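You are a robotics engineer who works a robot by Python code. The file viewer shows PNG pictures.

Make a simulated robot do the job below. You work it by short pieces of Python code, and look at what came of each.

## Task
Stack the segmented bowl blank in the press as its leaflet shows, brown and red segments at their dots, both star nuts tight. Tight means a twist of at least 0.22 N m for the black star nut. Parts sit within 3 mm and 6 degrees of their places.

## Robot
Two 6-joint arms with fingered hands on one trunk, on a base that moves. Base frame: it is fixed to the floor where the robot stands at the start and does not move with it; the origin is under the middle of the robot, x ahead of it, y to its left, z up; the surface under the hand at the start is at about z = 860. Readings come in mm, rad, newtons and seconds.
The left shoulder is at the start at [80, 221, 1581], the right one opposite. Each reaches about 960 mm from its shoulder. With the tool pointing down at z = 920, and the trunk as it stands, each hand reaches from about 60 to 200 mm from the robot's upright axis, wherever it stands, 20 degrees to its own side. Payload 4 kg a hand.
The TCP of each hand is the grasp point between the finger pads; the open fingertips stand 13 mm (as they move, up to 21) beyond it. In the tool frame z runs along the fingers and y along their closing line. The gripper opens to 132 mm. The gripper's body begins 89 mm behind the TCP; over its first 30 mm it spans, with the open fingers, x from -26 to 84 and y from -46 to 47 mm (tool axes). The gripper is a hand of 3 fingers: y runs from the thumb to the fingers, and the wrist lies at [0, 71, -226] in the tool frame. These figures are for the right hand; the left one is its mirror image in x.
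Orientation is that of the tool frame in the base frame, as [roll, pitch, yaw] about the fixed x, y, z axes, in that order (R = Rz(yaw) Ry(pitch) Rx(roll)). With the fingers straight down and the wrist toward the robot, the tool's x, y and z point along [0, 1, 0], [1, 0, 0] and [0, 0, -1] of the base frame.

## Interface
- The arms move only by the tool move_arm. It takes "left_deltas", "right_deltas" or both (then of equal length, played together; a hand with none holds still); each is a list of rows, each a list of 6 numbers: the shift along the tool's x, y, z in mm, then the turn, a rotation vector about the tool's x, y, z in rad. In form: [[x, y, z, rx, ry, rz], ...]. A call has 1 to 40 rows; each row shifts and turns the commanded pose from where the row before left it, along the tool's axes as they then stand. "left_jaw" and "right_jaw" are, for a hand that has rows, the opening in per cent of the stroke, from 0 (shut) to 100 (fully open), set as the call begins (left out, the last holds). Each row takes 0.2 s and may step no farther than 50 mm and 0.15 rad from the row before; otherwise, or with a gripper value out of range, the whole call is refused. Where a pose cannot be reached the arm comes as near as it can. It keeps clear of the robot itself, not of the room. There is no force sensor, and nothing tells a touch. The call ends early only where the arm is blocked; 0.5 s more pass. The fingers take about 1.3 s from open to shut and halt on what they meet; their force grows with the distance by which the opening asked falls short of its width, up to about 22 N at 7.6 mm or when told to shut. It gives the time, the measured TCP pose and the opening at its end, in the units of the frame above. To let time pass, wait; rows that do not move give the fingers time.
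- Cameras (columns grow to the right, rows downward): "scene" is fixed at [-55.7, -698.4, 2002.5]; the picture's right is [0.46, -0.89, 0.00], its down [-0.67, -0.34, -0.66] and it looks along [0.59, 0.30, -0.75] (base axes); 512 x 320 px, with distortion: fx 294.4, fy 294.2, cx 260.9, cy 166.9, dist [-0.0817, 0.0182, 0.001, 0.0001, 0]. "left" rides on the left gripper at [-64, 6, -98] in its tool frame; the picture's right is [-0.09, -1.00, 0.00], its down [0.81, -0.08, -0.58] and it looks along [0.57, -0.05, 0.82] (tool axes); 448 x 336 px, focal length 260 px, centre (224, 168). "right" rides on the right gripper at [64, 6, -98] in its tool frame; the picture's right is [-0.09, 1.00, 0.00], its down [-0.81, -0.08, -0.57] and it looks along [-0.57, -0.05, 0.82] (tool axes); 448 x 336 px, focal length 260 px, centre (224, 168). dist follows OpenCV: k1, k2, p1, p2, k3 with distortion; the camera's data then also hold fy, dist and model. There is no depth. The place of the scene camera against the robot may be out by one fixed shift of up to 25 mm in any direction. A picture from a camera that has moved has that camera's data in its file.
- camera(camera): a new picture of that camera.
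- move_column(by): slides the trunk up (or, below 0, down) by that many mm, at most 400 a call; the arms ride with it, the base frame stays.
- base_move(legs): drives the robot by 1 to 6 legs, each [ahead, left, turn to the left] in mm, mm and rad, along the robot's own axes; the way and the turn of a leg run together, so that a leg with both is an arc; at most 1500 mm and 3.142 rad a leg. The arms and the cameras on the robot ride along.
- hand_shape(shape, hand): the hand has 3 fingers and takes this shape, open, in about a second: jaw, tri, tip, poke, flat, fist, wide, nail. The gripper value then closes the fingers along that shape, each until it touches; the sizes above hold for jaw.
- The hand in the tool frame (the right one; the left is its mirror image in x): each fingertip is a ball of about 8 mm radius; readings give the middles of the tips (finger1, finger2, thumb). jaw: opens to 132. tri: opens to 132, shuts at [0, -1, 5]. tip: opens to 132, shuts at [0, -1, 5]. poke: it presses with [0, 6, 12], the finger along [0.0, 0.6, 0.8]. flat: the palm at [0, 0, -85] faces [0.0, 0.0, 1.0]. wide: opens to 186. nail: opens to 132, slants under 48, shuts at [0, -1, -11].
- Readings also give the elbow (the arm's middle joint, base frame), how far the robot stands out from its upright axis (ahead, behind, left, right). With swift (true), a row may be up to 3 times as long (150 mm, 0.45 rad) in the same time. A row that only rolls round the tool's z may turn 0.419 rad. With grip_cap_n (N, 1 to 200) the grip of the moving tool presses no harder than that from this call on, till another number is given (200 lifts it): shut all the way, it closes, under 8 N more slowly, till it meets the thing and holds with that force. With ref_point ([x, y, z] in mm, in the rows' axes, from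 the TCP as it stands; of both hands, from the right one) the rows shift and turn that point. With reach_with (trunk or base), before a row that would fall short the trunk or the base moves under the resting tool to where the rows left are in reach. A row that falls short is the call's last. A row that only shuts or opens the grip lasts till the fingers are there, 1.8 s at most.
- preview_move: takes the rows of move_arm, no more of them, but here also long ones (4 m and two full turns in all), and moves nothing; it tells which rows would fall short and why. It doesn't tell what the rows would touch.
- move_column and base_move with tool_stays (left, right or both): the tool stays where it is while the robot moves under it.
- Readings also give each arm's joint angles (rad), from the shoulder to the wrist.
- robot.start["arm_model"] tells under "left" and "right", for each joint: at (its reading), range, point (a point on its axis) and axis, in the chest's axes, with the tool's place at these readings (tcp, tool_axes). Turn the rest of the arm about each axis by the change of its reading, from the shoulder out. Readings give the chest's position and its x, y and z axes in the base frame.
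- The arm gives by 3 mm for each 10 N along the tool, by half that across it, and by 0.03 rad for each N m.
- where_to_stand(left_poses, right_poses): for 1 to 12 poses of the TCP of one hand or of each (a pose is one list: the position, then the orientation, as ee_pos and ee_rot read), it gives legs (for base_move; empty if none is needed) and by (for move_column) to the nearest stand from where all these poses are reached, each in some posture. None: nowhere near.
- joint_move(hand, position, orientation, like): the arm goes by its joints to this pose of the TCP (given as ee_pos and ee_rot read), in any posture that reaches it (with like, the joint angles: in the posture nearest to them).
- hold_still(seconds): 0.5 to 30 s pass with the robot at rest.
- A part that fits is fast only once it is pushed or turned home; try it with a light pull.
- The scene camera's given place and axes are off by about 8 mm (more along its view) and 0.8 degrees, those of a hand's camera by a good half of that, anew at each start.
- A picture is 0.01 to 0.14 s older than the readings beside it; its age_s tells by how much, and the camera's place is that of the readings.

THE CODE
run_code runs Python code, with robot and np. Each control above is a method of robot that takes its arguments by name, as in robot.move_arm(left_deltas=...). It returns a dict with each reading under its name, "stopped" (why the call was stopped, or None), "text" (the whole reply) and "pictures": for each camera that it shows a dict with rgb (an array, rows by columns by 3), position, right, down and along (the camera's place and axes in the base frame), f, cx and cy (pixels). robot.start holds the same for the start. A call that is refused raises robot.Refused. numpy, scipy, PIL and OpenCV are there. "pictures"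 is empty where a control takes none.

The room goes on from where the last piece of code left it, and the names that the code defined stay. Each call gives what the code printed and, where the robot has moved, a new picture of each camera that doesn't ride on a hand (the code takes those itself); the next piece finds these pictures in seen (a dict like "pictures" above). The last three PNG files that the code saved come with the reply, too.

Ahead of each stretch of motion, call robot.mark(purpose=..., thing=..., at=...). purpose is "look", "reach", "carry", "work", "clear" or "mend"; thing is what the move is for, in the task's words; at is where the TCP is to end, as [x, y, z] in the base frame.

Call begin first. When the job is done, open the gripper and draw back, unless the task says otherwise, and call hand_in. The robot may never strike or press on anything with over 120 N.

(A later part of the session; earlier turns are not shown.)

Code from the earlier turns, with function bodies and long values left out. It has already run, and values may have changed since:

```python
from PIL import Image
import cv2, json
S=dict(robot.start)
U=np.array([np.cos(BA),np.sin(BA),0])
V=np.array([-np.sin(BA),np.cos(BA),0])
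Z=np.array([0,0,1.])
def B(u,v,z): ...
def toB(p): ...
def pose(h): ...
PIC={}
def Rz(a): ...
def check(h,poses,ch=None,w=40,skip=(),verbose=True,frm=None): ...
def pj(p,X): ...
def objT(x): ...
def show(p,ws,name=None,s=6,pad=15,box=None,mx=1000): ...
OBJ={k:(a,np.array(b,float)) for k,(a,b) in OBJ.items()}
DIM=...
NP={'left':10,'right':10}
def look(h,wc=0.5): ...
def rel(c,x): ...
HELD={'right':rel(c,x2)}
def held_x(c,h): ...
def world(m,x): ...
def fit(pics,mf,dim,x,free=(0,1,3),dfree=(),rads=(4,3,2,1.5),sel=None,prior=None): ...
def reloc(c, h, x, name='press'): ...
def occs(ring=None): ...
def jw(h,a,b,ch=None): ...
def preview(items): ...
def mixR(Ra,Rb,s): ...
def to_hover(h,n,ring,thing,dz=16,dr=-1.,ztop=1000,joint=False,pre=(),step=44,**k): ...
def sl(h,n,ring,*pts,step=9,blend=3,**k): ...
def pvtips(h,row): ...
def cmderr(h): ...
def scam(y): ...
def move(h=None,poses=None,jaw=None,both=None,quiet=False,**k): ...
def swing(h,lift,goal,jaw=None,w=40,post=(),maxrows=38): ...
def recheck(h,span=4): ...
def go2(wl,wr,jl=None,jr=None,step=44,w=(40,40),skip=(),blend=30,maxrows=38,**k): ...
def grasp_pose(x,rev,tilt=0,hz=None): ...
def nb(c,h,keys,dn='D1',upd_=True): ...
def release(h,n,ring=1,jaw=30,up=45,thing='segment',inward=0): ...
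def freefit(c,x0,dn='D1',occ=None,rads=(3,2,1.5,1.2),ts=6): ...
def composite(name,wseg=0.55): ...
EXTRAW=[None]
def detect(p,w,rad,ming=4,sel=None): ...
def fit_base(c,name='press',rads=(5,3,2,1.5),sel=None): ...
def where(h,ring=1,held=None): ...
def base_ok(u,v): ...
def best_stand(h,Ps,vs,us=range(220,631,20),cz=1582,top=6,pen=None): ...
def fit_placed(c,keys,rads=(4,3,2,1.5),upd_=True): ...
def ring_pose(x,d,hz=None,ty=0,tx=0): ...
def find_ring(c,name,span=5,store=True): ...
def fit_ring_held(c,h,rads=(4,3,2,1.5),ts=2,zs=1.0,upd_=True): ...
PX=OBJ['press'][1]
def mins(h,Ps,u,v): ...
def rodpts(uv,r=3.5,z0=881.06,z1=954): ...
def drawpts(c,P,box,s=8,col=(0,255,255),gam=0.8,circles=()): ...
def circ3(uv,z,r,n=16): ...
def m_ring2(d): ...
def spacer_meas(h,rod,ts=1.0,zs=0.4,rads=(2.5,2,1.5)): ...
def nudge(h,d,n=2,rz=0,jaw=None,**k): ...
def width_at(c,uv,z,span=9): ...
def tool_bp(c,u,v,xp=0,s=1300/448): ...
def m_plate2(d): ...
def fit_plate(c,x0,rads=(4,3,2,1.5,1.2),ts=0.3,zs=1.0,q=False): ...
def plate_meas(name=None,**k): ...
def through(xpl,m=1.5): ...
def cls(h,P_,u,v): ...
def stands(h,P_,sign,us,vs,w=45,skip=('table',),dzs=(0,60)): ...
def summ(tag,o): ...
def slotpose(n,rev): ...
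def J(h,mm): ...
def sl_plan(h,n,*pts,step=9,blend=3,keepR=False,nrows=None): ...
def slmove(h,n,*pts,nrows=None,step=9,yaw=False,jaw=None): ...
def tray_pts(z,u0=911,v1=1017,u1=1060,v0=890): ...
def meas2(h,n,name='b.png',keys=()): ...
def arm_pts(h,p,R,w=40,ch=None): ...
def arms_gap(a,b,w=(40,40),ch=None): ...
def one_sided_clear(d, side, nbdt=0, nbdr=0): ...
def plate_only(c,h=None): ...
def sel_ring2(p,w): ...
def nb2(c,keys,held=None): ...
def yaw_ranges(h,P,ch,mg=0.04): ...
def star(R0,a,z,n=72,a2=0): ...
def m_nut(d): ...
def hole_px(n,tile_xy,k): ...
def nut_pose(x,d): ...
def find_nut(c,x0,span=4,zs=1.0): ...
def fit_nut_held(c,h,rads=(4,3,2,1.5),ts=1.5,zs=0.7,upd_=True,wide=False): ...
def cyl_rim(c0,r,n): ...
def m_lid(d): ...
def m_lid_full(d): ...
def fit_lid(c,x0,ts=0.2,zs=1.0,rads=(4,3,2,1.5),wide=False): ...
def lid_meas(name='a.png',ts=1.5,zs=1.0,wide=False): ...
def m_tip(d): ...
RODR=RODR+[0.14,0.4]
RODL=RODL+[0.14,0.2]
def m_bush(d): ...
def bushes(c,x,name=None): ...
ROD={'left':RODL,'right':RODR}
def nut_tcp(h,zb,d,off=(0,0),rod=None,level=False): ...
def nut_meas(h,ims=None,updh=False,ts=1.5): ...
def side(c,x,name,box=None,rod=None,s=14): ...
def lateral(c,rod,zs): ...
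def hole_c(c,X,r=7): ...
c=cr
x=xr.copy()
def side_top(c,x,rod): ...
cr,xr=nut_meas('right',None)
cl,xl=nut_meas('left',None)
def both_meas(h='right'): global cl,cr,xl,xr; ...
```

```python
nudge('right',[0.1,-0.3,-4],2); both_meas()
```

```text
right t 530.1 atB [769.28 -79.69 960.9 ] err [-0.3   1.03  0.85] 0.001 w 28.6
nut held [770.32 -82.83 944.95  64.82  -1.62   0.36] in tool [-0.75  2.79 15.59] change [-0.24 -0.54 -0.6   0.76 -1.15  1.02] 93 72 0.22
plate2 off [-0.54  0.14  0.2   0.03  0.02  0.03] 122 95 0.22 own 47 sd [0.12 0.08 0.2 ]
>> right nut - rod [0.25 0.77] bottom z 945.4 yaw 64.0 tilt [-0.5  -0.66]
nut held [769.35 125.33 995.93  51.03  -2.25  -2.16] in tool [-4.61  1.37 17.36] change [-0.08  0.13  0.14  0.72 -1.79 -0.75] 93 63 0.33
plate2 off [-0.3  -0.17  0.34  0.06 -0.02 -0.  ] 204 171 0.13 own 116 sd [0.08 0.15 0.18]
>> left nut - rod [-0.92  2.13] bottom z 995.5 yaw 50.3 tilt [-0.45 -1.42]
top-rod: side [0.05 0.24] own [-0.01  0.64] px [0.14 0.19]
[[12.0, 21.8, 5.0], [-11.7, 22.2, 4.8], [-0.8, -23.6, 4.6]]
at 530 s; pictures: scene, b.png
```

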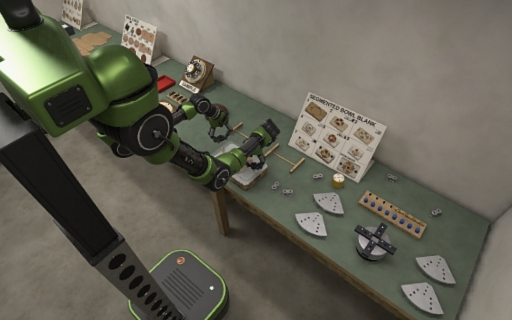

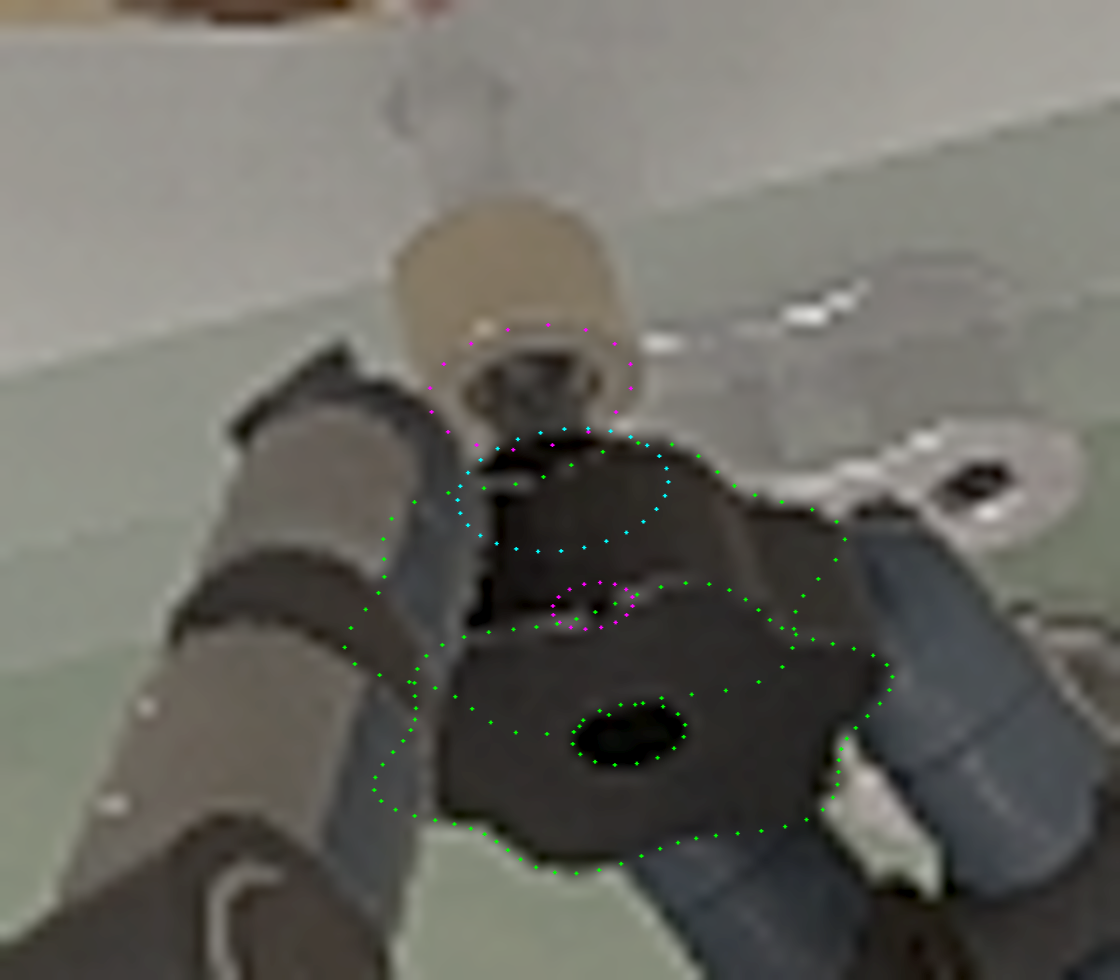

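```python
nudge('right',[0,-0.4,-4.2],2); both_meas()
```

```text
right t 531.0 atB [769.28 -81.53 956.2 ] err [-0.57 -0.91  0.03] 0.001 w 29.4
nut held [770.49 -83.65 940.39  64.51  -1.33   0.06] in tool [-0.81  2.59 15.56] change [-0.4  -0.41 -0.56  0.44 -0.9   0.7 ] 95 68 0.23
plate2 off [-0.34 -0.08 -0.05  0.04  0.02  0.03] 121 97 0.29 own 51 sd [0.13 0.08 0.21]
>> right nut - rod [0.37 0.04] bottom z 941.0 yaw 64.0 tilt [-0.47 -0.63]
nut held [769.54 125.45 994.93  51.03  -2.24  -2.08] in tool [-4.57  1.37 17.41] change [-0.1   0.09  0.09  0.74 -1.8  -0.67] 93 66 0.32
plate2 off [ 0.05  1.05 -0.01  0.06 -0.03 -0.02] 228 155 0.32 own 138 sd [0.1  0.11 0.19]
>> left nut - rod [-1.03  1.05] bottom z 994.9 yaw 50.2 tilt [-0.4  -1.42]
top-rod: side [ 0.08 -0.05] own [ 0.12 -0.09] px [-0.05 -0.01]
[[10.8, 21.3, 5.2], [-11.7, 22.2, 4.8], [-0.8, -23.6, 4.6]]
at 531 s; pictures: scene, b.png
```

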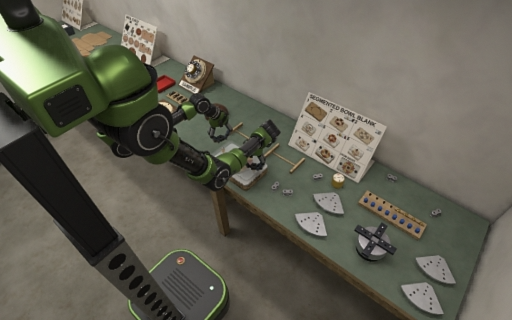

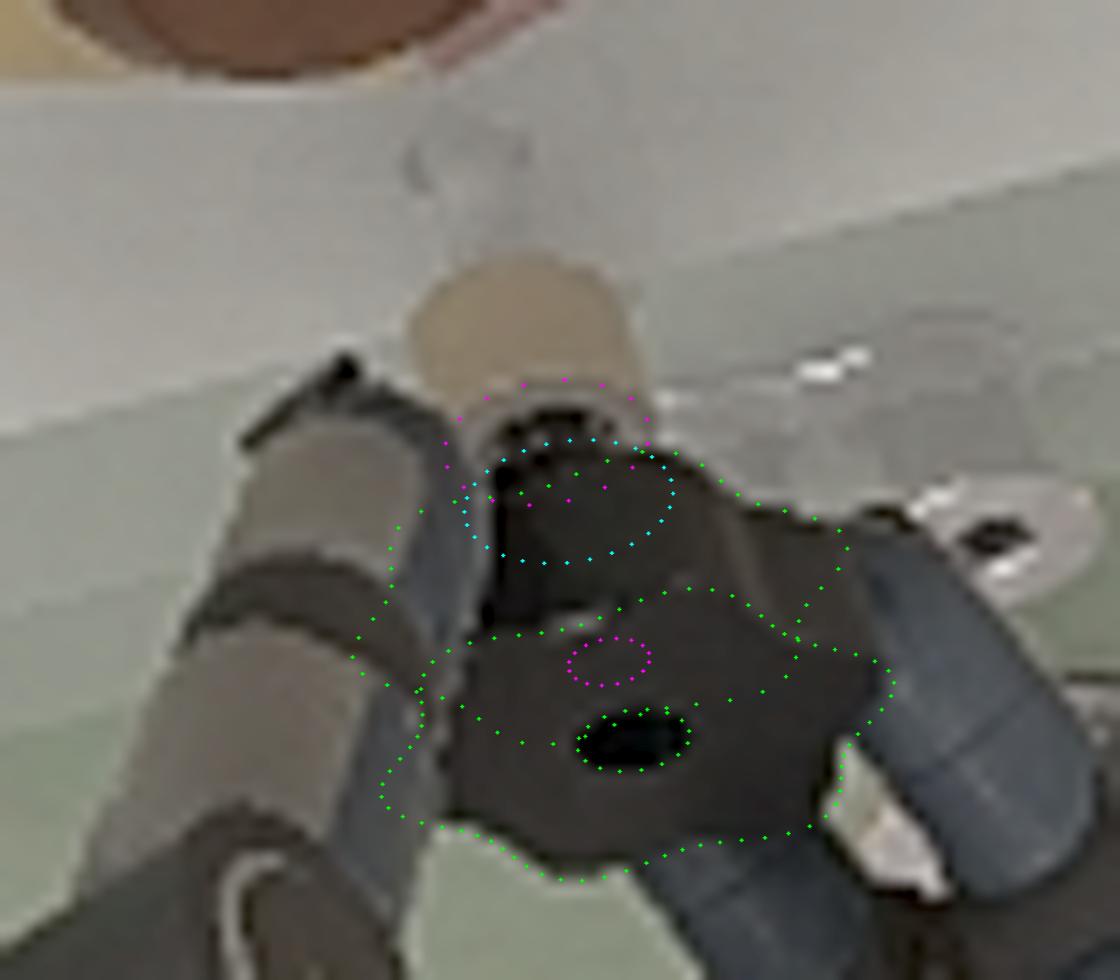

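```python
nudge('right',[-0.1,0,-3.5],2); both_meas()
```

```text
right t 531.7 atB [769.95 -81.79 955.9 ] err [ 0.07 -0.84  3.37] 0.002 w 29.8
nut held [770.87 -83.93 940.54  64.47  -1.8   -0.08] in tool [-0.85  2.68 14.94] change [-0.39 -0.5   0.05  0.51 -1.3   0.67] 91 72 0.22
plate2 off [ 0.07 -0.28  0.21  0.01  0.02  0.02] 119 90 0.28 own 49 sd [0.13 0.08 0.21]
>> right nut - rod [0.37 0.05] bottom z 940.3 yaw 64.0 tilt [-0.53 -0.74]
nut held [769.32 125.64 994.72  51.09  -2.26  -2.14] in tool [-4.62  1.38 17.34] change [-0.09  0.14  0.16  0.76 -1.82 -0.71] 92 65 0.31
plate2 off [-0.22  0.51 -0.4   0.03 -0.01 -0.01] 203 162 0.13 own 118 sd [0.08 0.17 0.19]
>> left nut - rod [-1.08  1.76] bottom z 995.0 yaw 50.3 tilt [-0.43 -1.43]
top-rod: side [ 0.02 -1.37] own [ 0.09 -0.1 ] px [0.19 0.67]
[[10.8, 21.3, 5.2], [-11.7, 22.2, 4.8], [0.6, -23.1, 3.0]]
at 532 s; pictures: scene, b.png
```

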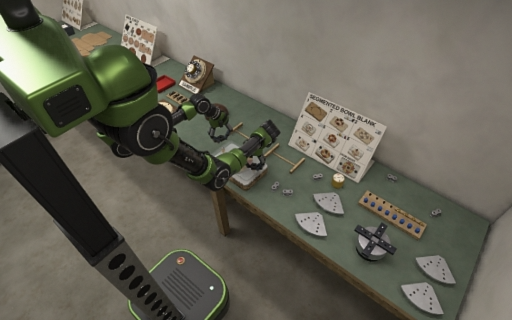

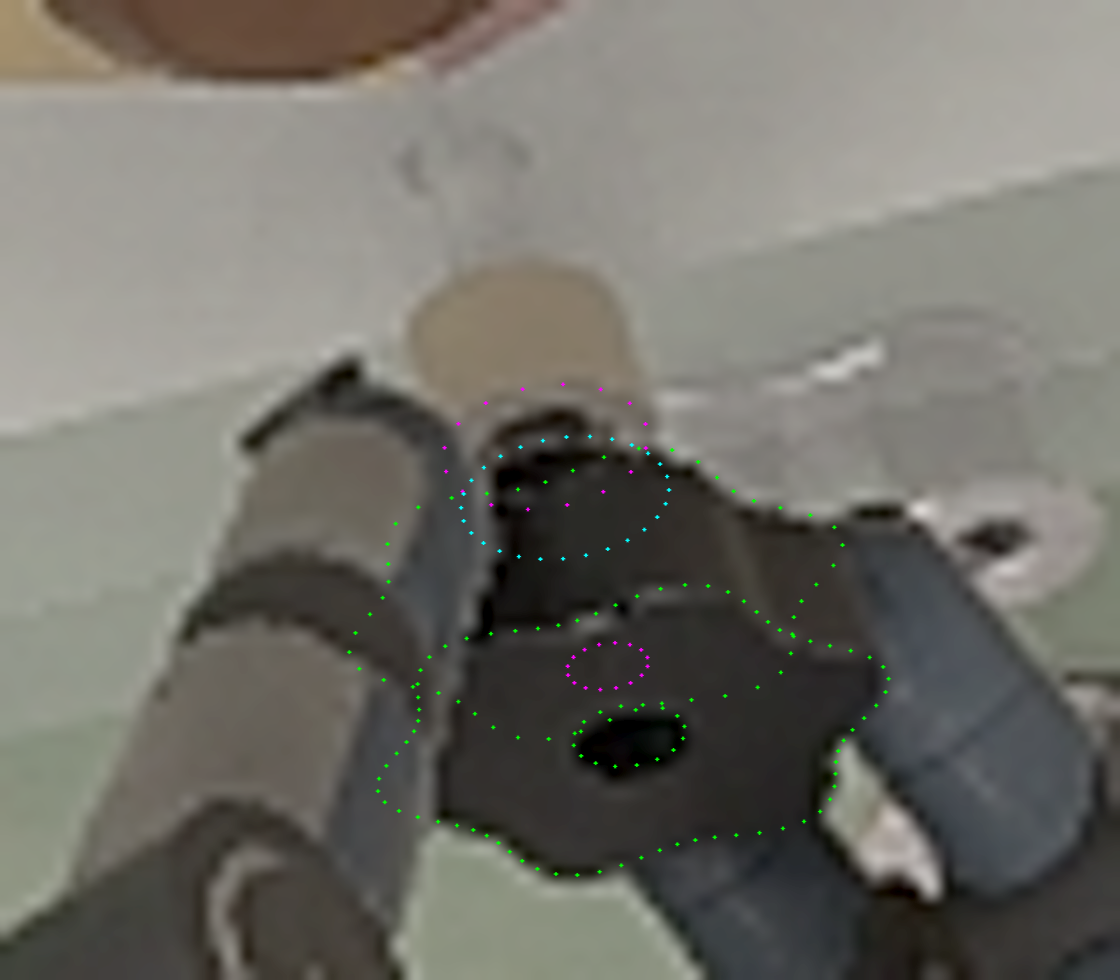

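```python
def prof(n,s=0.5,e=0.4):
    i=np.arange(n); w=np.minimum(1,np.minimum(s+0.4*i,e+0.4*i[::-1])); return np.cumsum(w)/w.sum()
def stroke(h,deg,dz=0,n=12,axis=None,shift=(0,0),frm=None):
    p,R=frm or pose(h); ax=ROD[h] if axis is None else axis; A=B(ax[0],ax[1],p[2]); D=shift[0]*U+shift[1]*V+dz*Z
    return [(A+Rz(np.radians(deg*s))@(p-A)+D*s,Rz(np.radians(deg*s))@R) for s in prof(n)]
def line(h,d,n,frm=None):
    p,R=frm or pose(h); D=d[0]*U+d[1]*V+d[2]*Z; return [(p+D*s,R) for s in prof(n)]
def dof(h): y=toB(pose(h)[1][:,1]); return np.degrees(np.arctan2(y[1],y[0]))
print(dof('right'),dof('left'),xl)
ar=stroke('right',-98,0.0,13,axis=xr[:2]); al=line('left',[RODL[0]-xl[0],RODL[1]-xl[1],962-xl[2]],6); al+= [al[-1]]*7
print(check('right',ar,w=29,skip=('rodR','plate2')),check('left',al,w=27,skip=('rodL',)),arms_gap(al,ar,(27,29)),preview({'left':al,'right':ar}))
```

```text
-58.11793158844893 152.0227510162776 [769.7  124.97 994.98  50.3   -0.43  -1.43]
right rows 13 dq 0.19 margin 0.17 clear 30 ('knob', 27, 3) q [-0.14, 0.12, 1.46, 0.19, -0.9, 2.84]
left rows 13 dq 0.02 margin 0.15 clear 29 ('plate2', 0, 5) q [-0.27, 0.17, 1.47, 0.19, -0.96, 2.83]
True True [116. 120. 114. 109. 105. 104. 105. 107. 111. 116. 121. 121. 121.] True
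at 532 s; pictures: scene
```

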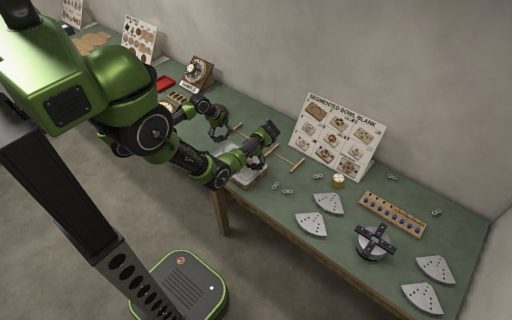

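```python
robot.mark(purpose='work',thing='black star nut (right rod)',at=[float(v) for v in ar[-1][0]])
move(both={'left':(al,None),'right':(ar,None)})
both_meas('left'); print(S['right_fingertips'],dof('right'))
c,x=nut_meas('right','a.png')
```

```text
left t 534.8 atB [770.53 116.13 980.1 ] err [ 0.81 -2.46  0.61] 0.001 w 27.6
right t 534.8 atB [772.86 -83.81 953.7 ] err [-0.62 -1.54 -1.6 ] 0.009 w 29.8
nut held [769.62 -82.15 939.49 -27.74  -0.26  -0.87] in tool [-2.72  2.5  14.82] change [-1.05  2.24  0.17  6.06  0.45 -0.45] 97 80 0.24
Traceback (most recent call last):
  File "code121", line 3, in m_plate2
    L=octo(a,dep,np.pi/8,co)+[(circ(Rz(k*np.pi/2+np.pi/8)@[rd,0,0.15],r1,24),Z,Z,1.3) for k in range(4)]
      ~~~~^^^^^^^^^^^^^^^^^^
  File "code33", line 20, in octo
    L+=[(line(A-c*Z,Bp-c*Z,14),Z,Z,0.6),(line(A-depth*Z,Bp-depth*Z,12,0.12),-R[:,0],-R[:,0])]
         ~~~~^^^^^^^^^^^^^^^^^
  File "code247", line 7, in line
    p,R=frm or pose(h); D=d[0]*U+d[1]*V+d[2]*Z; return [(p+D*s,R) for s in prof(n)]
               ~~~~^^^
  File "code4", line 11, in pose
    def pose(h): return np.array(S[h+'_ee_pos'],float),rpy(S[h+'_ee_rot'])
                                   ~^~~~~~~~~~
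numpy._core._exceptions._UFuncNoLoopError: ufunc 'add' did not contain a loop with signature matching types (dtype('float64'), dtype('<U7')) -> None
at 535 s; pictures: scene
```

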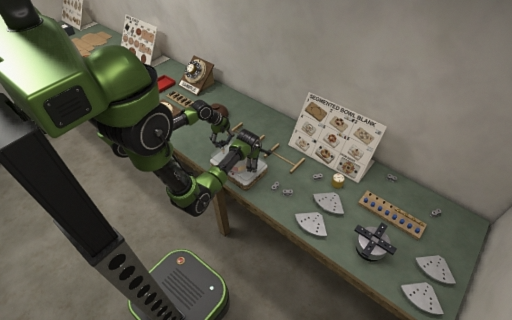

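```python
def line(A,Bp,n,m=0.08):
    A,Bp=np.array(A,float),np.array(Bp,float); t=np.linspace(m,1-m,n)[:,None]; d=(Bp-A)/np.linalg.norm(Bp-A)
    return A+(Bp-A)*t,np.tile(d,(n,1))
cr,xr=nut_meas('right','a.png',updh=True); cl,xl=nut_meas('left','c.png'); side(cr,xl,'b.png',rod=RODL); side_top(cr,xl,RODL); print(S['right_fingertips'],dof('right'))
```

```text
nut held [769.62 -82.14 939.49 -27.74  -0.26  -0.87] in tool [-2.72  2.5  14.82] change [-1.04  2.24  0.17  6.06  0.46 -0.45] 97 79 0.25
plate2 off [-0.88  0.24  0.07 -0.01 -0.02  0.02] 199 143 0.24 own 93 sd [0.08 0.08 0.12]
>> right nut - rod [-0.25  0.8 ] bottom z 939.4 yaw -27.7 tilt [-0.24 -0.88]
nut held [771.33 121.27 962.6   50.7   -2.01  -2.2 ] in tool [-4.61  1.48 17.39] change [-0.18  0.18  0.11  0.46 -1.57 -0.75] 93 69 0.33
plate2 off [-0.16  1.5   0.5   0.05 -0.06 -0.02] 221 138 0.29 own 130 sd [0.09 0.09 0.15]
>> left nut - rod [ 0.99 -3.68] bottom z 962.1 yaw 50.2 tilt [-0.39 -1.48]
Traceback (most recent call last):
  File "code250", line 4, in <module>
    cr,xr=nut_meas('right','a.png',updh=True); cl,xl=nut_meas('left','c.png'); side(cr,xl,'b.png',rod=RODL); side_top(cr,xl,RODL); print(S['right_fingertips'],dof('right'))
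                                                                                                             ~~~~~~~~^^^^^^^^^^^^
  File "code241", line 5, in side_top
    t,Ro=objT(x); top=t+Ro@[0,0,20.05]; qc,q0=hole_c(c,top); ray=c['along']+c['right']*(qc[0]-c['cx'])/c['f']+c['down']*(qc[1]-c['cy'])/c['f']; P=c['position']+ray*(top[2]-c['position'][2])/ray[2]
                                              ~~~~~~^^^^^^^
  File "code240", line 7, in hole_c
    bg=np.percentile(g[m],75); w=np.clip(bg*0.8-g,0,None)*m; return np.array([(w*(xs+.5)).sum(),(w*(ys+.5)).sum()])/w.sum(),q
IndexError: index -1 is out of bounds for axis 0 with size 0
at 535 s; pictures: a.png, c.png, b.png
```

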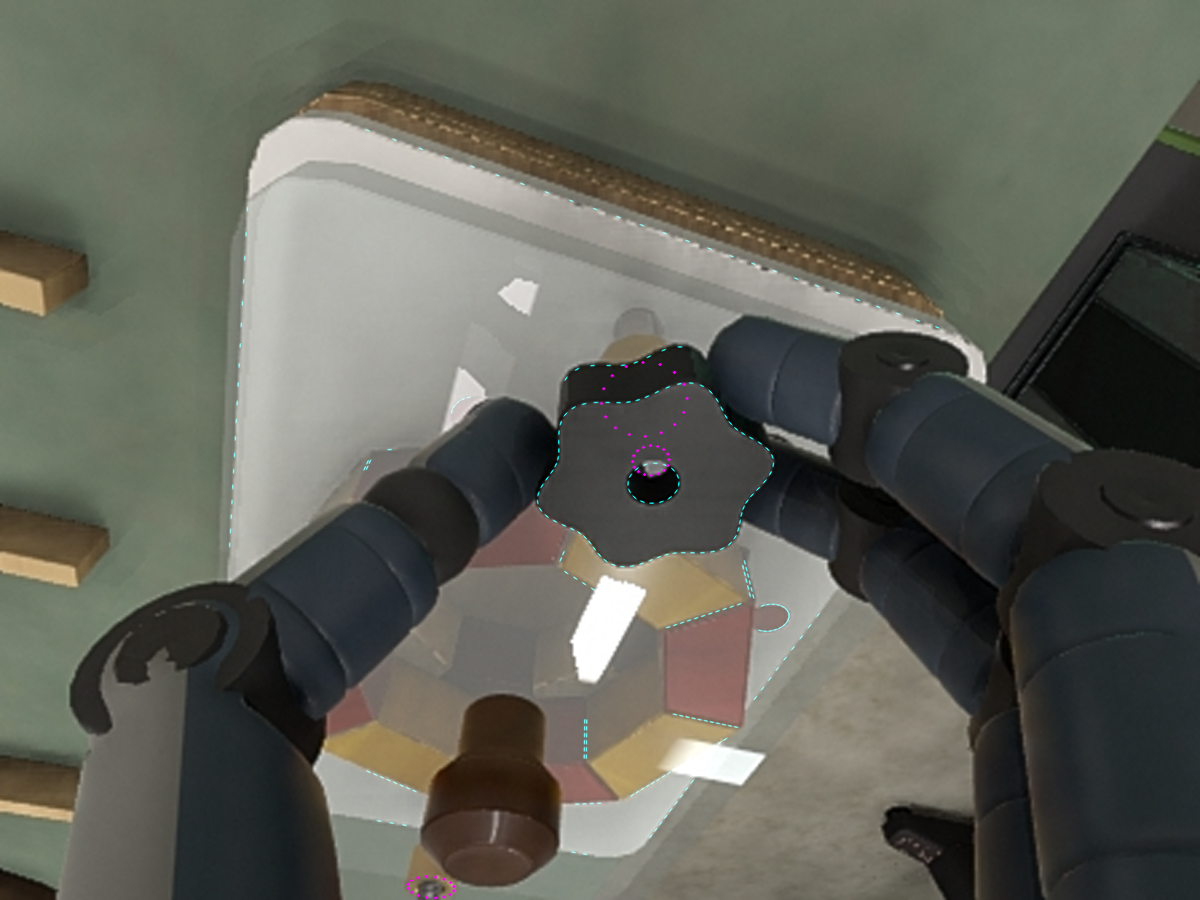

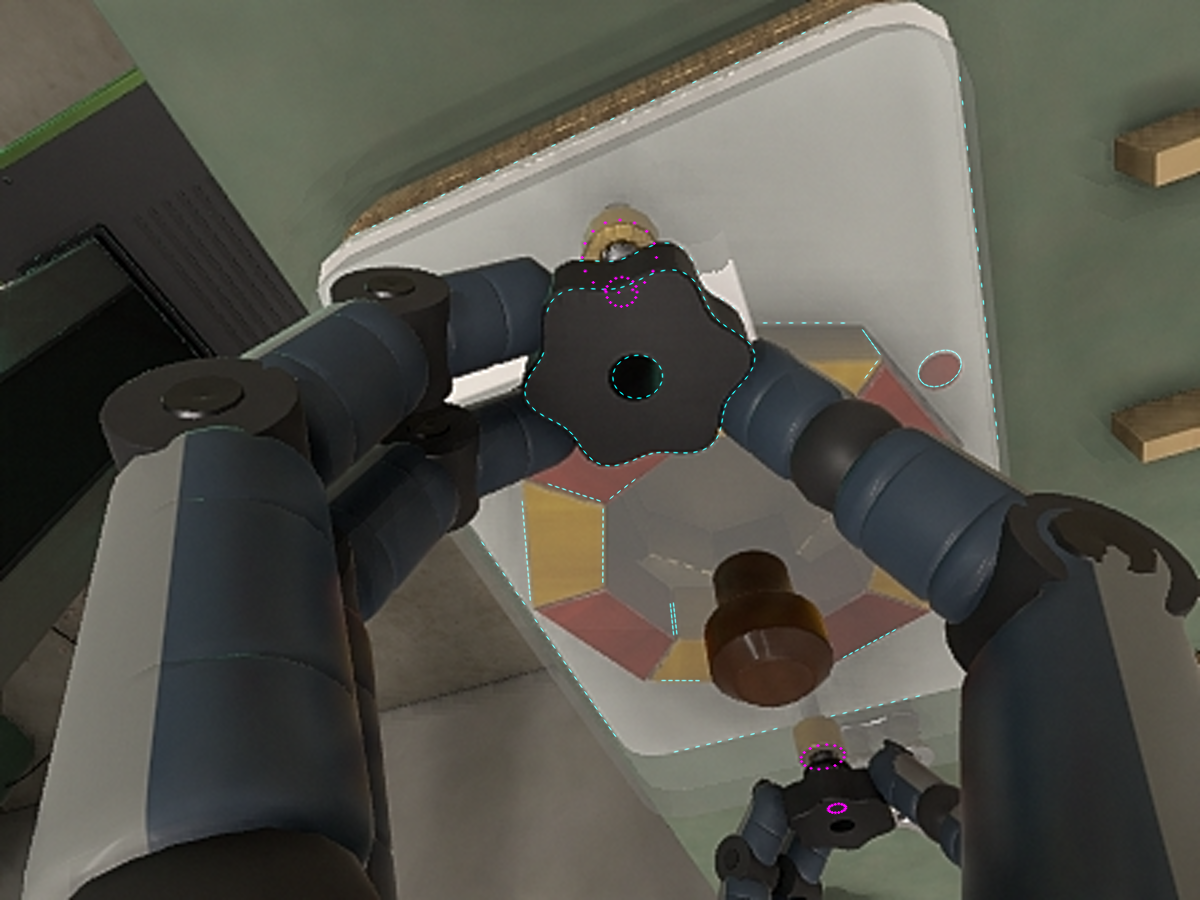

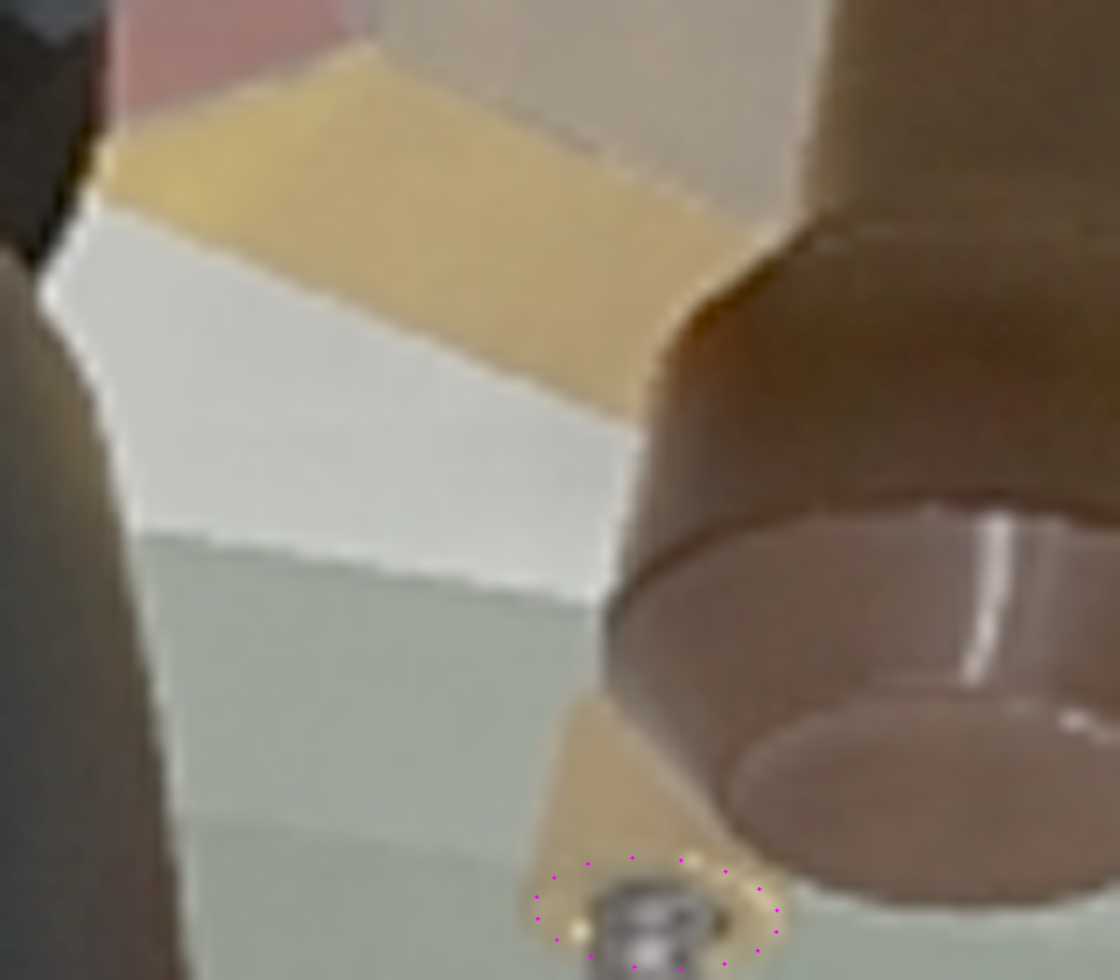

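```python
def fit_base_ms(c,sel,starts=((0,0,0),(0,1.2,0),(0,-1.2,0),(1.2,0,0),(-1.2,0,0)),name='plate2',verbose=False):
    x0=np.r_[OBJ[name][1][:4],0,0]; m,wt,n0=composite(name); EXTRAW[0]=wt; c=dict(c,occm=0.15); out=[]
    try:
        for s in starts:
            for rads in ((2.5,2,1.5),):
                xs=x0.copy(); xs[:3]+=s
                x,_,i=fit([c],lambda d:m,[0.],xs,range(6),rads=rads,sel=sel,prior=lambda x:np.r_[x[4:6]/0.07,(x[:3]-x0[:3])/1.2,(x[3]-x0[3])/0.08])
                out.append((i['inl'],-i['med'],x,i))
                if verbose: print(s,x-x0,i['n'],i['inl'],i['med'])
    finally: EXTRAW[0]=None
    o=max(out,key=lambda a:a[:2]); print('  plate off',o[2]-x0,o[3]['n'],o[0],-o[1]); return o[2],o[3]
def nut_meas(h,ims=None,updh=False,ts=1.5,verbose=False,wide=False,held=True):
    c=look(h); sp=[B(PX[0],PX[1],950),B(PX[0],PX[1],963),B(*RODL,930),B(*RODR,930),B(*RODL,952),B(*RODR,952)]; sr=[13,19,11.5,11.5,21,21]
    if held:
        x,i=fit_nut_held(c,h,upd_=updh,ts=ts,wide=wide); x=held_x(c,h); t,Ro=objT(x); sp.append(t+Ro@[0,0,14]); sr.append(21)
    sp=np.array(sp); sr=np.array(sr)
    def sel(p,w):
        o=p['position']; d=w[0]-o; d/=np.linalg.norm(d,axis=1)[:,None]; v=sp-o; tt=d@v.T; return ~((((v*v).sum(1)[None]-tt*tt)<sr**2)).any(1)
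    c['occ']=occs(); xp,ip=fit_base_ms(c,sel,verbose=verbose); c=reloc(c,h,xp,'plate2'); x=None
    m,_,_=composite('plate2'); w=world(m,OBJ['plate2'][1]); k=sel(c,w); w=tuple(a[k] for a in w); im=show(c,w,box=(0,0,448,336),mx=1200)
    if held:
        x=held_x(c,h); print('>>',h,'nut - rod',x[:2]-ROD[h],'bottom z %.1f'%x[2],'yaw %.1f'%x[3],'tilt',x[4:])
        im=np.maximum(im,show(dict(c,occ=[]),world(m_nut(DIM['nut']),x),box=(0,0,448,336),mx=1200))
    for q in pj(c,np.vstack([circ3(RODL,954.7,3),circ3(RODR,954.7,3),circ3(RODL,935.5,8),circ3(RODR,935.5,8)]))*1200/448: cv2.circle(im,tuple(((q-.5)*16).astype(int).tolist()),14,(255,0,255),-1,cv2.LINE_AA,4)
    if ims: Image.fromarray(im).save(ims)
    return c,x
cl,xl=nut_meas('left','a.png',verbose=True); side(cl,xr,'b.png',rod=RODR); side_top(cl,xr,RODR)
side(cl,xl,'c.png',rod=RODL,box=(195,65,275,135))
```

```text
nut held [771.35 121.27 962.61  50.67  -2.05  -2.24] in tool [-4.63  1.46 17.38] change [-0.16  0.18  0.12  0.43 -1.61 -0.79] 92 69 0.33
(0, 0, 0) [-0.18  0.22  0.01 -0.    0.01  0.01] 215 181 0.18
(0, 1.2, 0) [-0.16  1.52  0.53  0.05 -0.05 -0.02] 221 138 0.29
(0, -1.2, 0) [-0.17  0.21  0.01 -0.    0.01  0.01] 214 180 0.18
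(1.2, 0, 0) [-0.17  0.21  0.01 -0.    0.01  0.01] 214 180 0.19
(-1.2, 0, 0) [-0.18  0.22  0.01 -0.    0.01  0.01] 217 183 0.18
  plate off [-0.18  0.22  0.01 -0.    0.01  0.01] 217 183 0.18
>> left nut - rod [ 0.89 -2.33] bottom z 962.5 yaw 50.2 tilt [-0.45 -1.45]
top-rod: side [-0.09 -2.76] own [-0.49  1.01] px [1.23 1.83]
at 535 s; pictures: a.png, b.png, c.png
```

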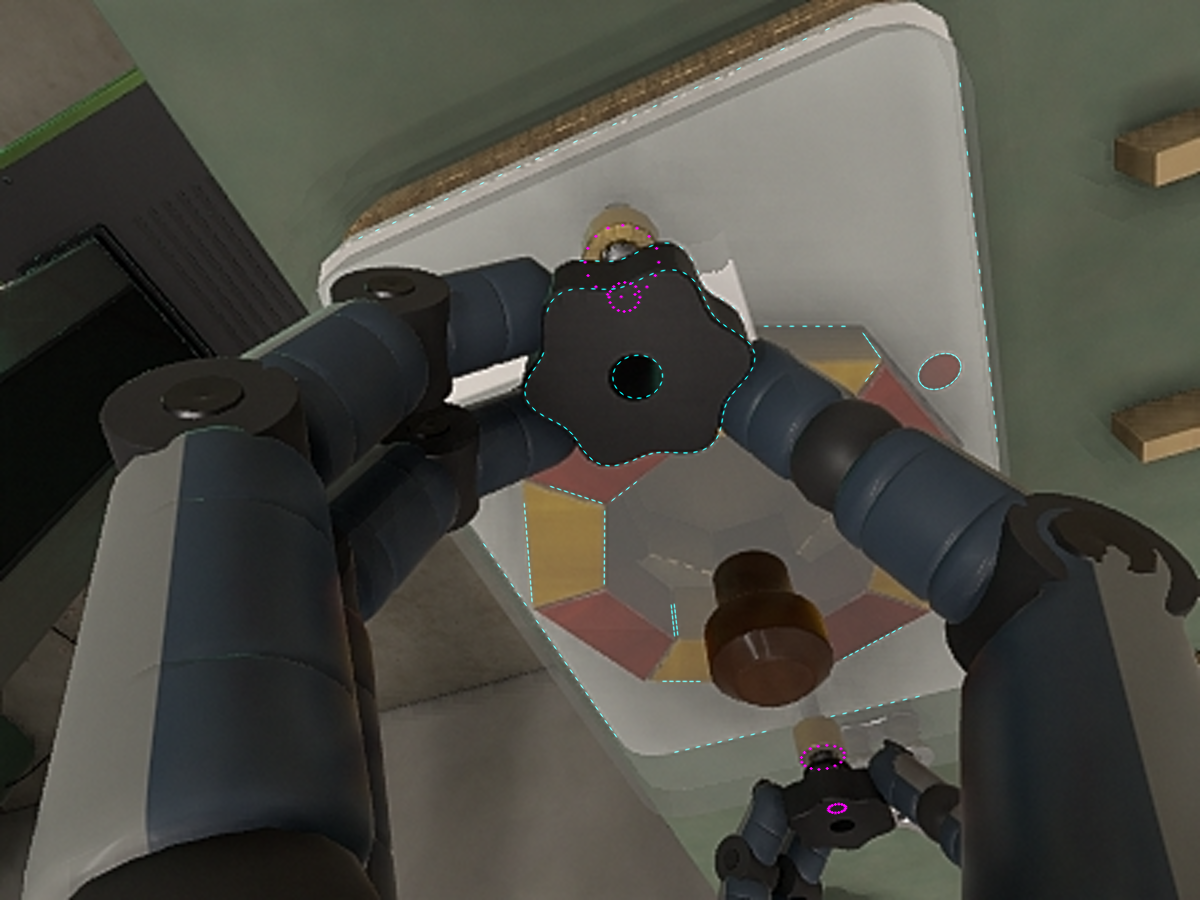

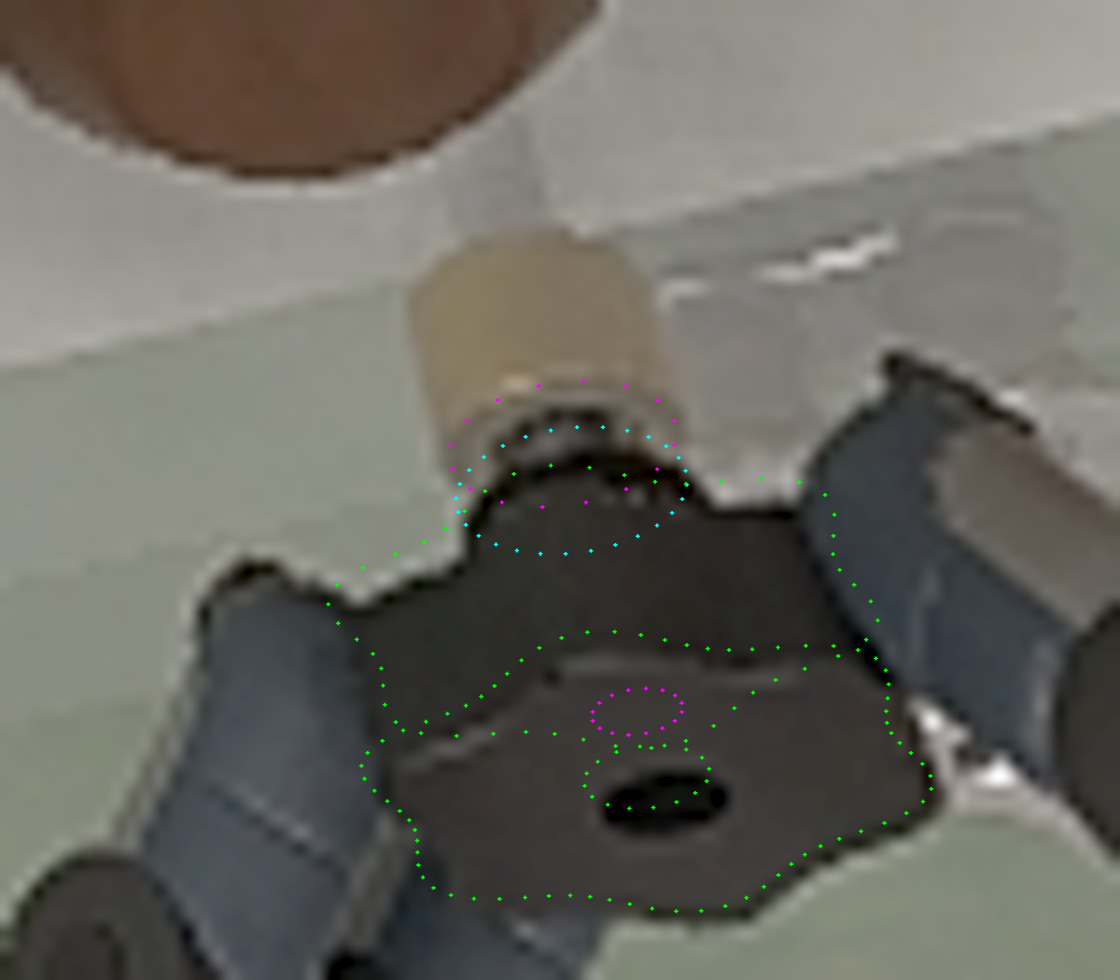

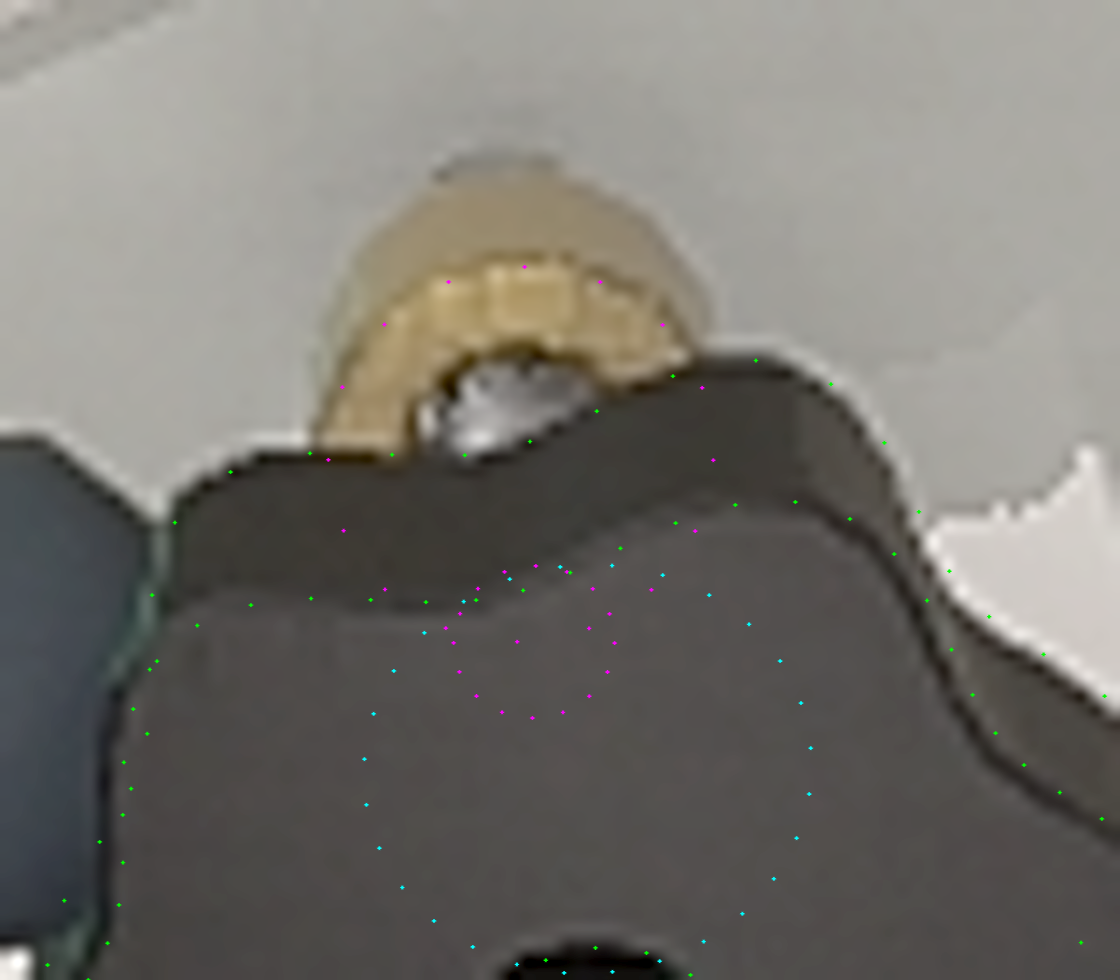

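```python
robot.mark(purpose='carry',thing='black star nut (left rod)',at=[float(v) for v in B(RODL[0]-1,RODL[1]-4.5,958)])
nudge('left',[-0.9,1.9,-5],2)
cl,xl=nut_meas('left','a.png'); side(cl,xl,'c.png',rod=RODL,box=(195,65,275,135))
```

```text
left t 535.6 atB [770.06 116.84 975.4 ] err [ 0.36 -1.31  0.45] 0.002 w 27.6
nut held [771.62 121.65 957.75  50.83  -2.19  -2.14] in tool [-4.64  1.43 17.31] change [-0.13  0.18  0.19  0.53 -1.7  -0.75] 91 64 0.32
  plate off [ 0.06 -0.54 -0.34  0.03 -0.02  0.  ] 210 174 0.18
>> left nut - rod [ 0.97 -1.22] bottom z 957.9 yaw 50.3 tilt [-0.48 -1.41]
at 536 s; pictures: scene, a.png, c.png
```

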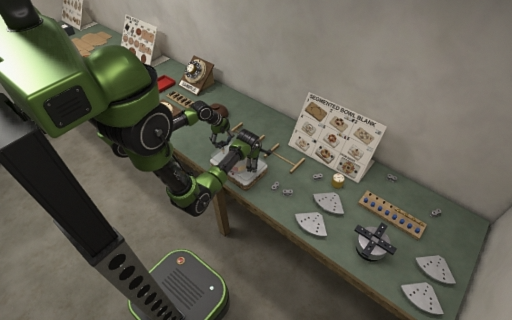

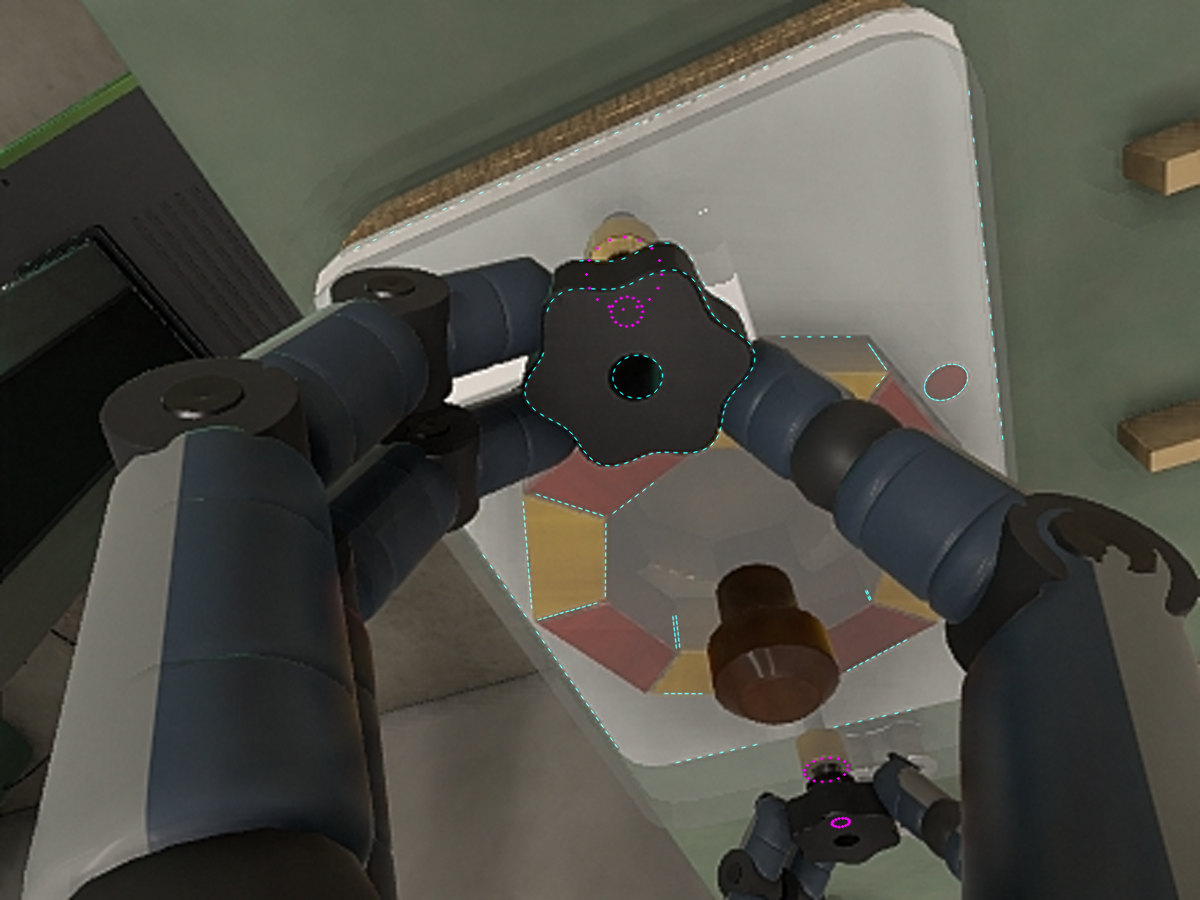

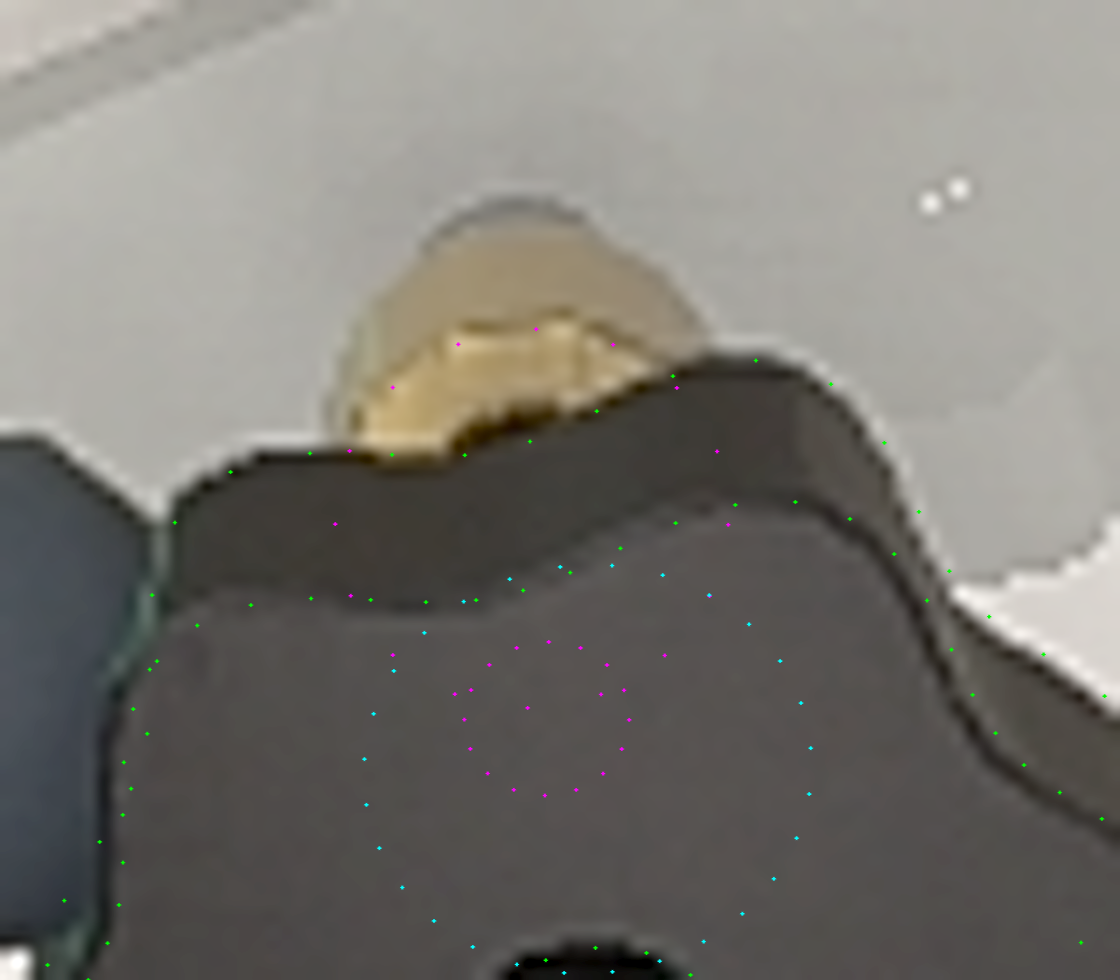

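```python
nudge('left',[-1.1,0.9,-1.8],2)
cl,xl=nut_meas('left',None)
```

```text
left t 536.4 atB [768.54 118.65 972.5 ] err [-1.05  0.38 -1.11] 0.001 w 27.6
nut held [769.03 123.63 955.31  50.34  -1.17  -0.69] in tool [-4.54  1.59 17.17] change [-0.32  0.17  0.33  0.04 -0.71  0.73] 88 60 0.22
  plate off [-0.87  0.43 -0.56  0.04 -0.02 -0.  ] 215 180 0.19
>> left nut - rod [-0.48 -0.19] bottom z 955.6 yaw 50.3 tilt [-0.44 -1.43]
at 536 s; pictures: scene
```

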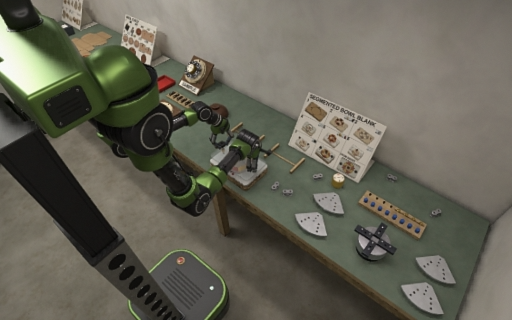

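```python
nudge('left',[0.1,0.1,-6],3)
cl,xl=nut_meas('left',None); print(S['left_fingertips'])
```

```text
left t 537.1 atB [768.74 117.27 968.7 ] err [-0.6  -1.23  1.63] 0.001 w 27.8
nut held [769.39 122.82 951.77  49.3   -1.72  -2.04] in tool [-4.49  1.46 17.06] change [-0.22  0.07  0.44 -0.99 -1.18 -0.57] 96 55 0.43
  plate off [-0.99 -0.61 -0.54  0.03 -0.01 -0.01] 215 178 0.18
>> left nut - rod [-0.12  0.14] bottom z 951.9 yaw 50.3 tilt [-0.52 -1.48]
[[-11.9, 21.1, 4.0], [12.1, 17.8, 3.7], [-0.4, -20.2, 3.2]]
at 537 s; pictures: scene
```

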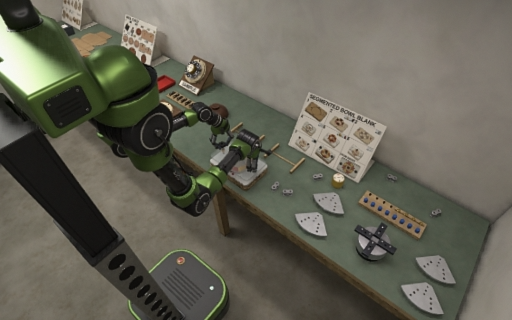

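```python
def hole_px(p,q,r=14):
    g=p['rgb'].astype(float).mean(2); ys,xs=np.mgrid[0:336,0:448]; m=((xs+.5-q[0])**2+(ys+.5-q[1])**2)<r*r
    bg=np.percentile(g[m],80); lo=np.percentile(g[m],10); w=np.clip((bg-g)/(bg-lo),0,1); w=np.where(w>0.25,w,0)*m; return np.array([(w*(xs+.5)).sum(),(w*(ys+.5)).sum()])/w.sum(),w.sum()
for k in range(NP['left']-8,NP['left']+1): print(k,hole_px(PIC['l%d'%k],(237.5,140.5)))
ims=[cv2.resize(np.ascontiguousarray(PIC['l%d'%k]['rgb'][70:200,170:310]),None,fx=5,fy=5,interpolation=cv2.INTER_CUBIC) for k in (NP['left']-1,NP['left'])]
Image.fromarray((255*(np.hstack(ims)/255.)**0.7).astype(np.uint8)).save('a.png')
```

```text
93 (array([236.55, 141.1 ]), np.float64(242.8984375))
94 (array([236.94, 141.12]), np.float64(261.30075187969925))
95 (array([236.38, 141.11]), np.float64(243.92805755395682))
96 (array([236.37, 141.1 ]), np.float64(241.95138888888886))
97 (array([236.31, 141.  ]), np.float64(242.07194244604315))
98 (array([236.33, 140.99]), np.float64(243.50806451612902))
99 (array([236.35, 140.96]), np.float64(242.2595419847328))
100 (array([236.31, 140.97]), np.float64(242.56428571428575))
101 (array([236.19, 141.39]), np.float64(244.47692307692307))
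at 537 s; pictures: a.png
```

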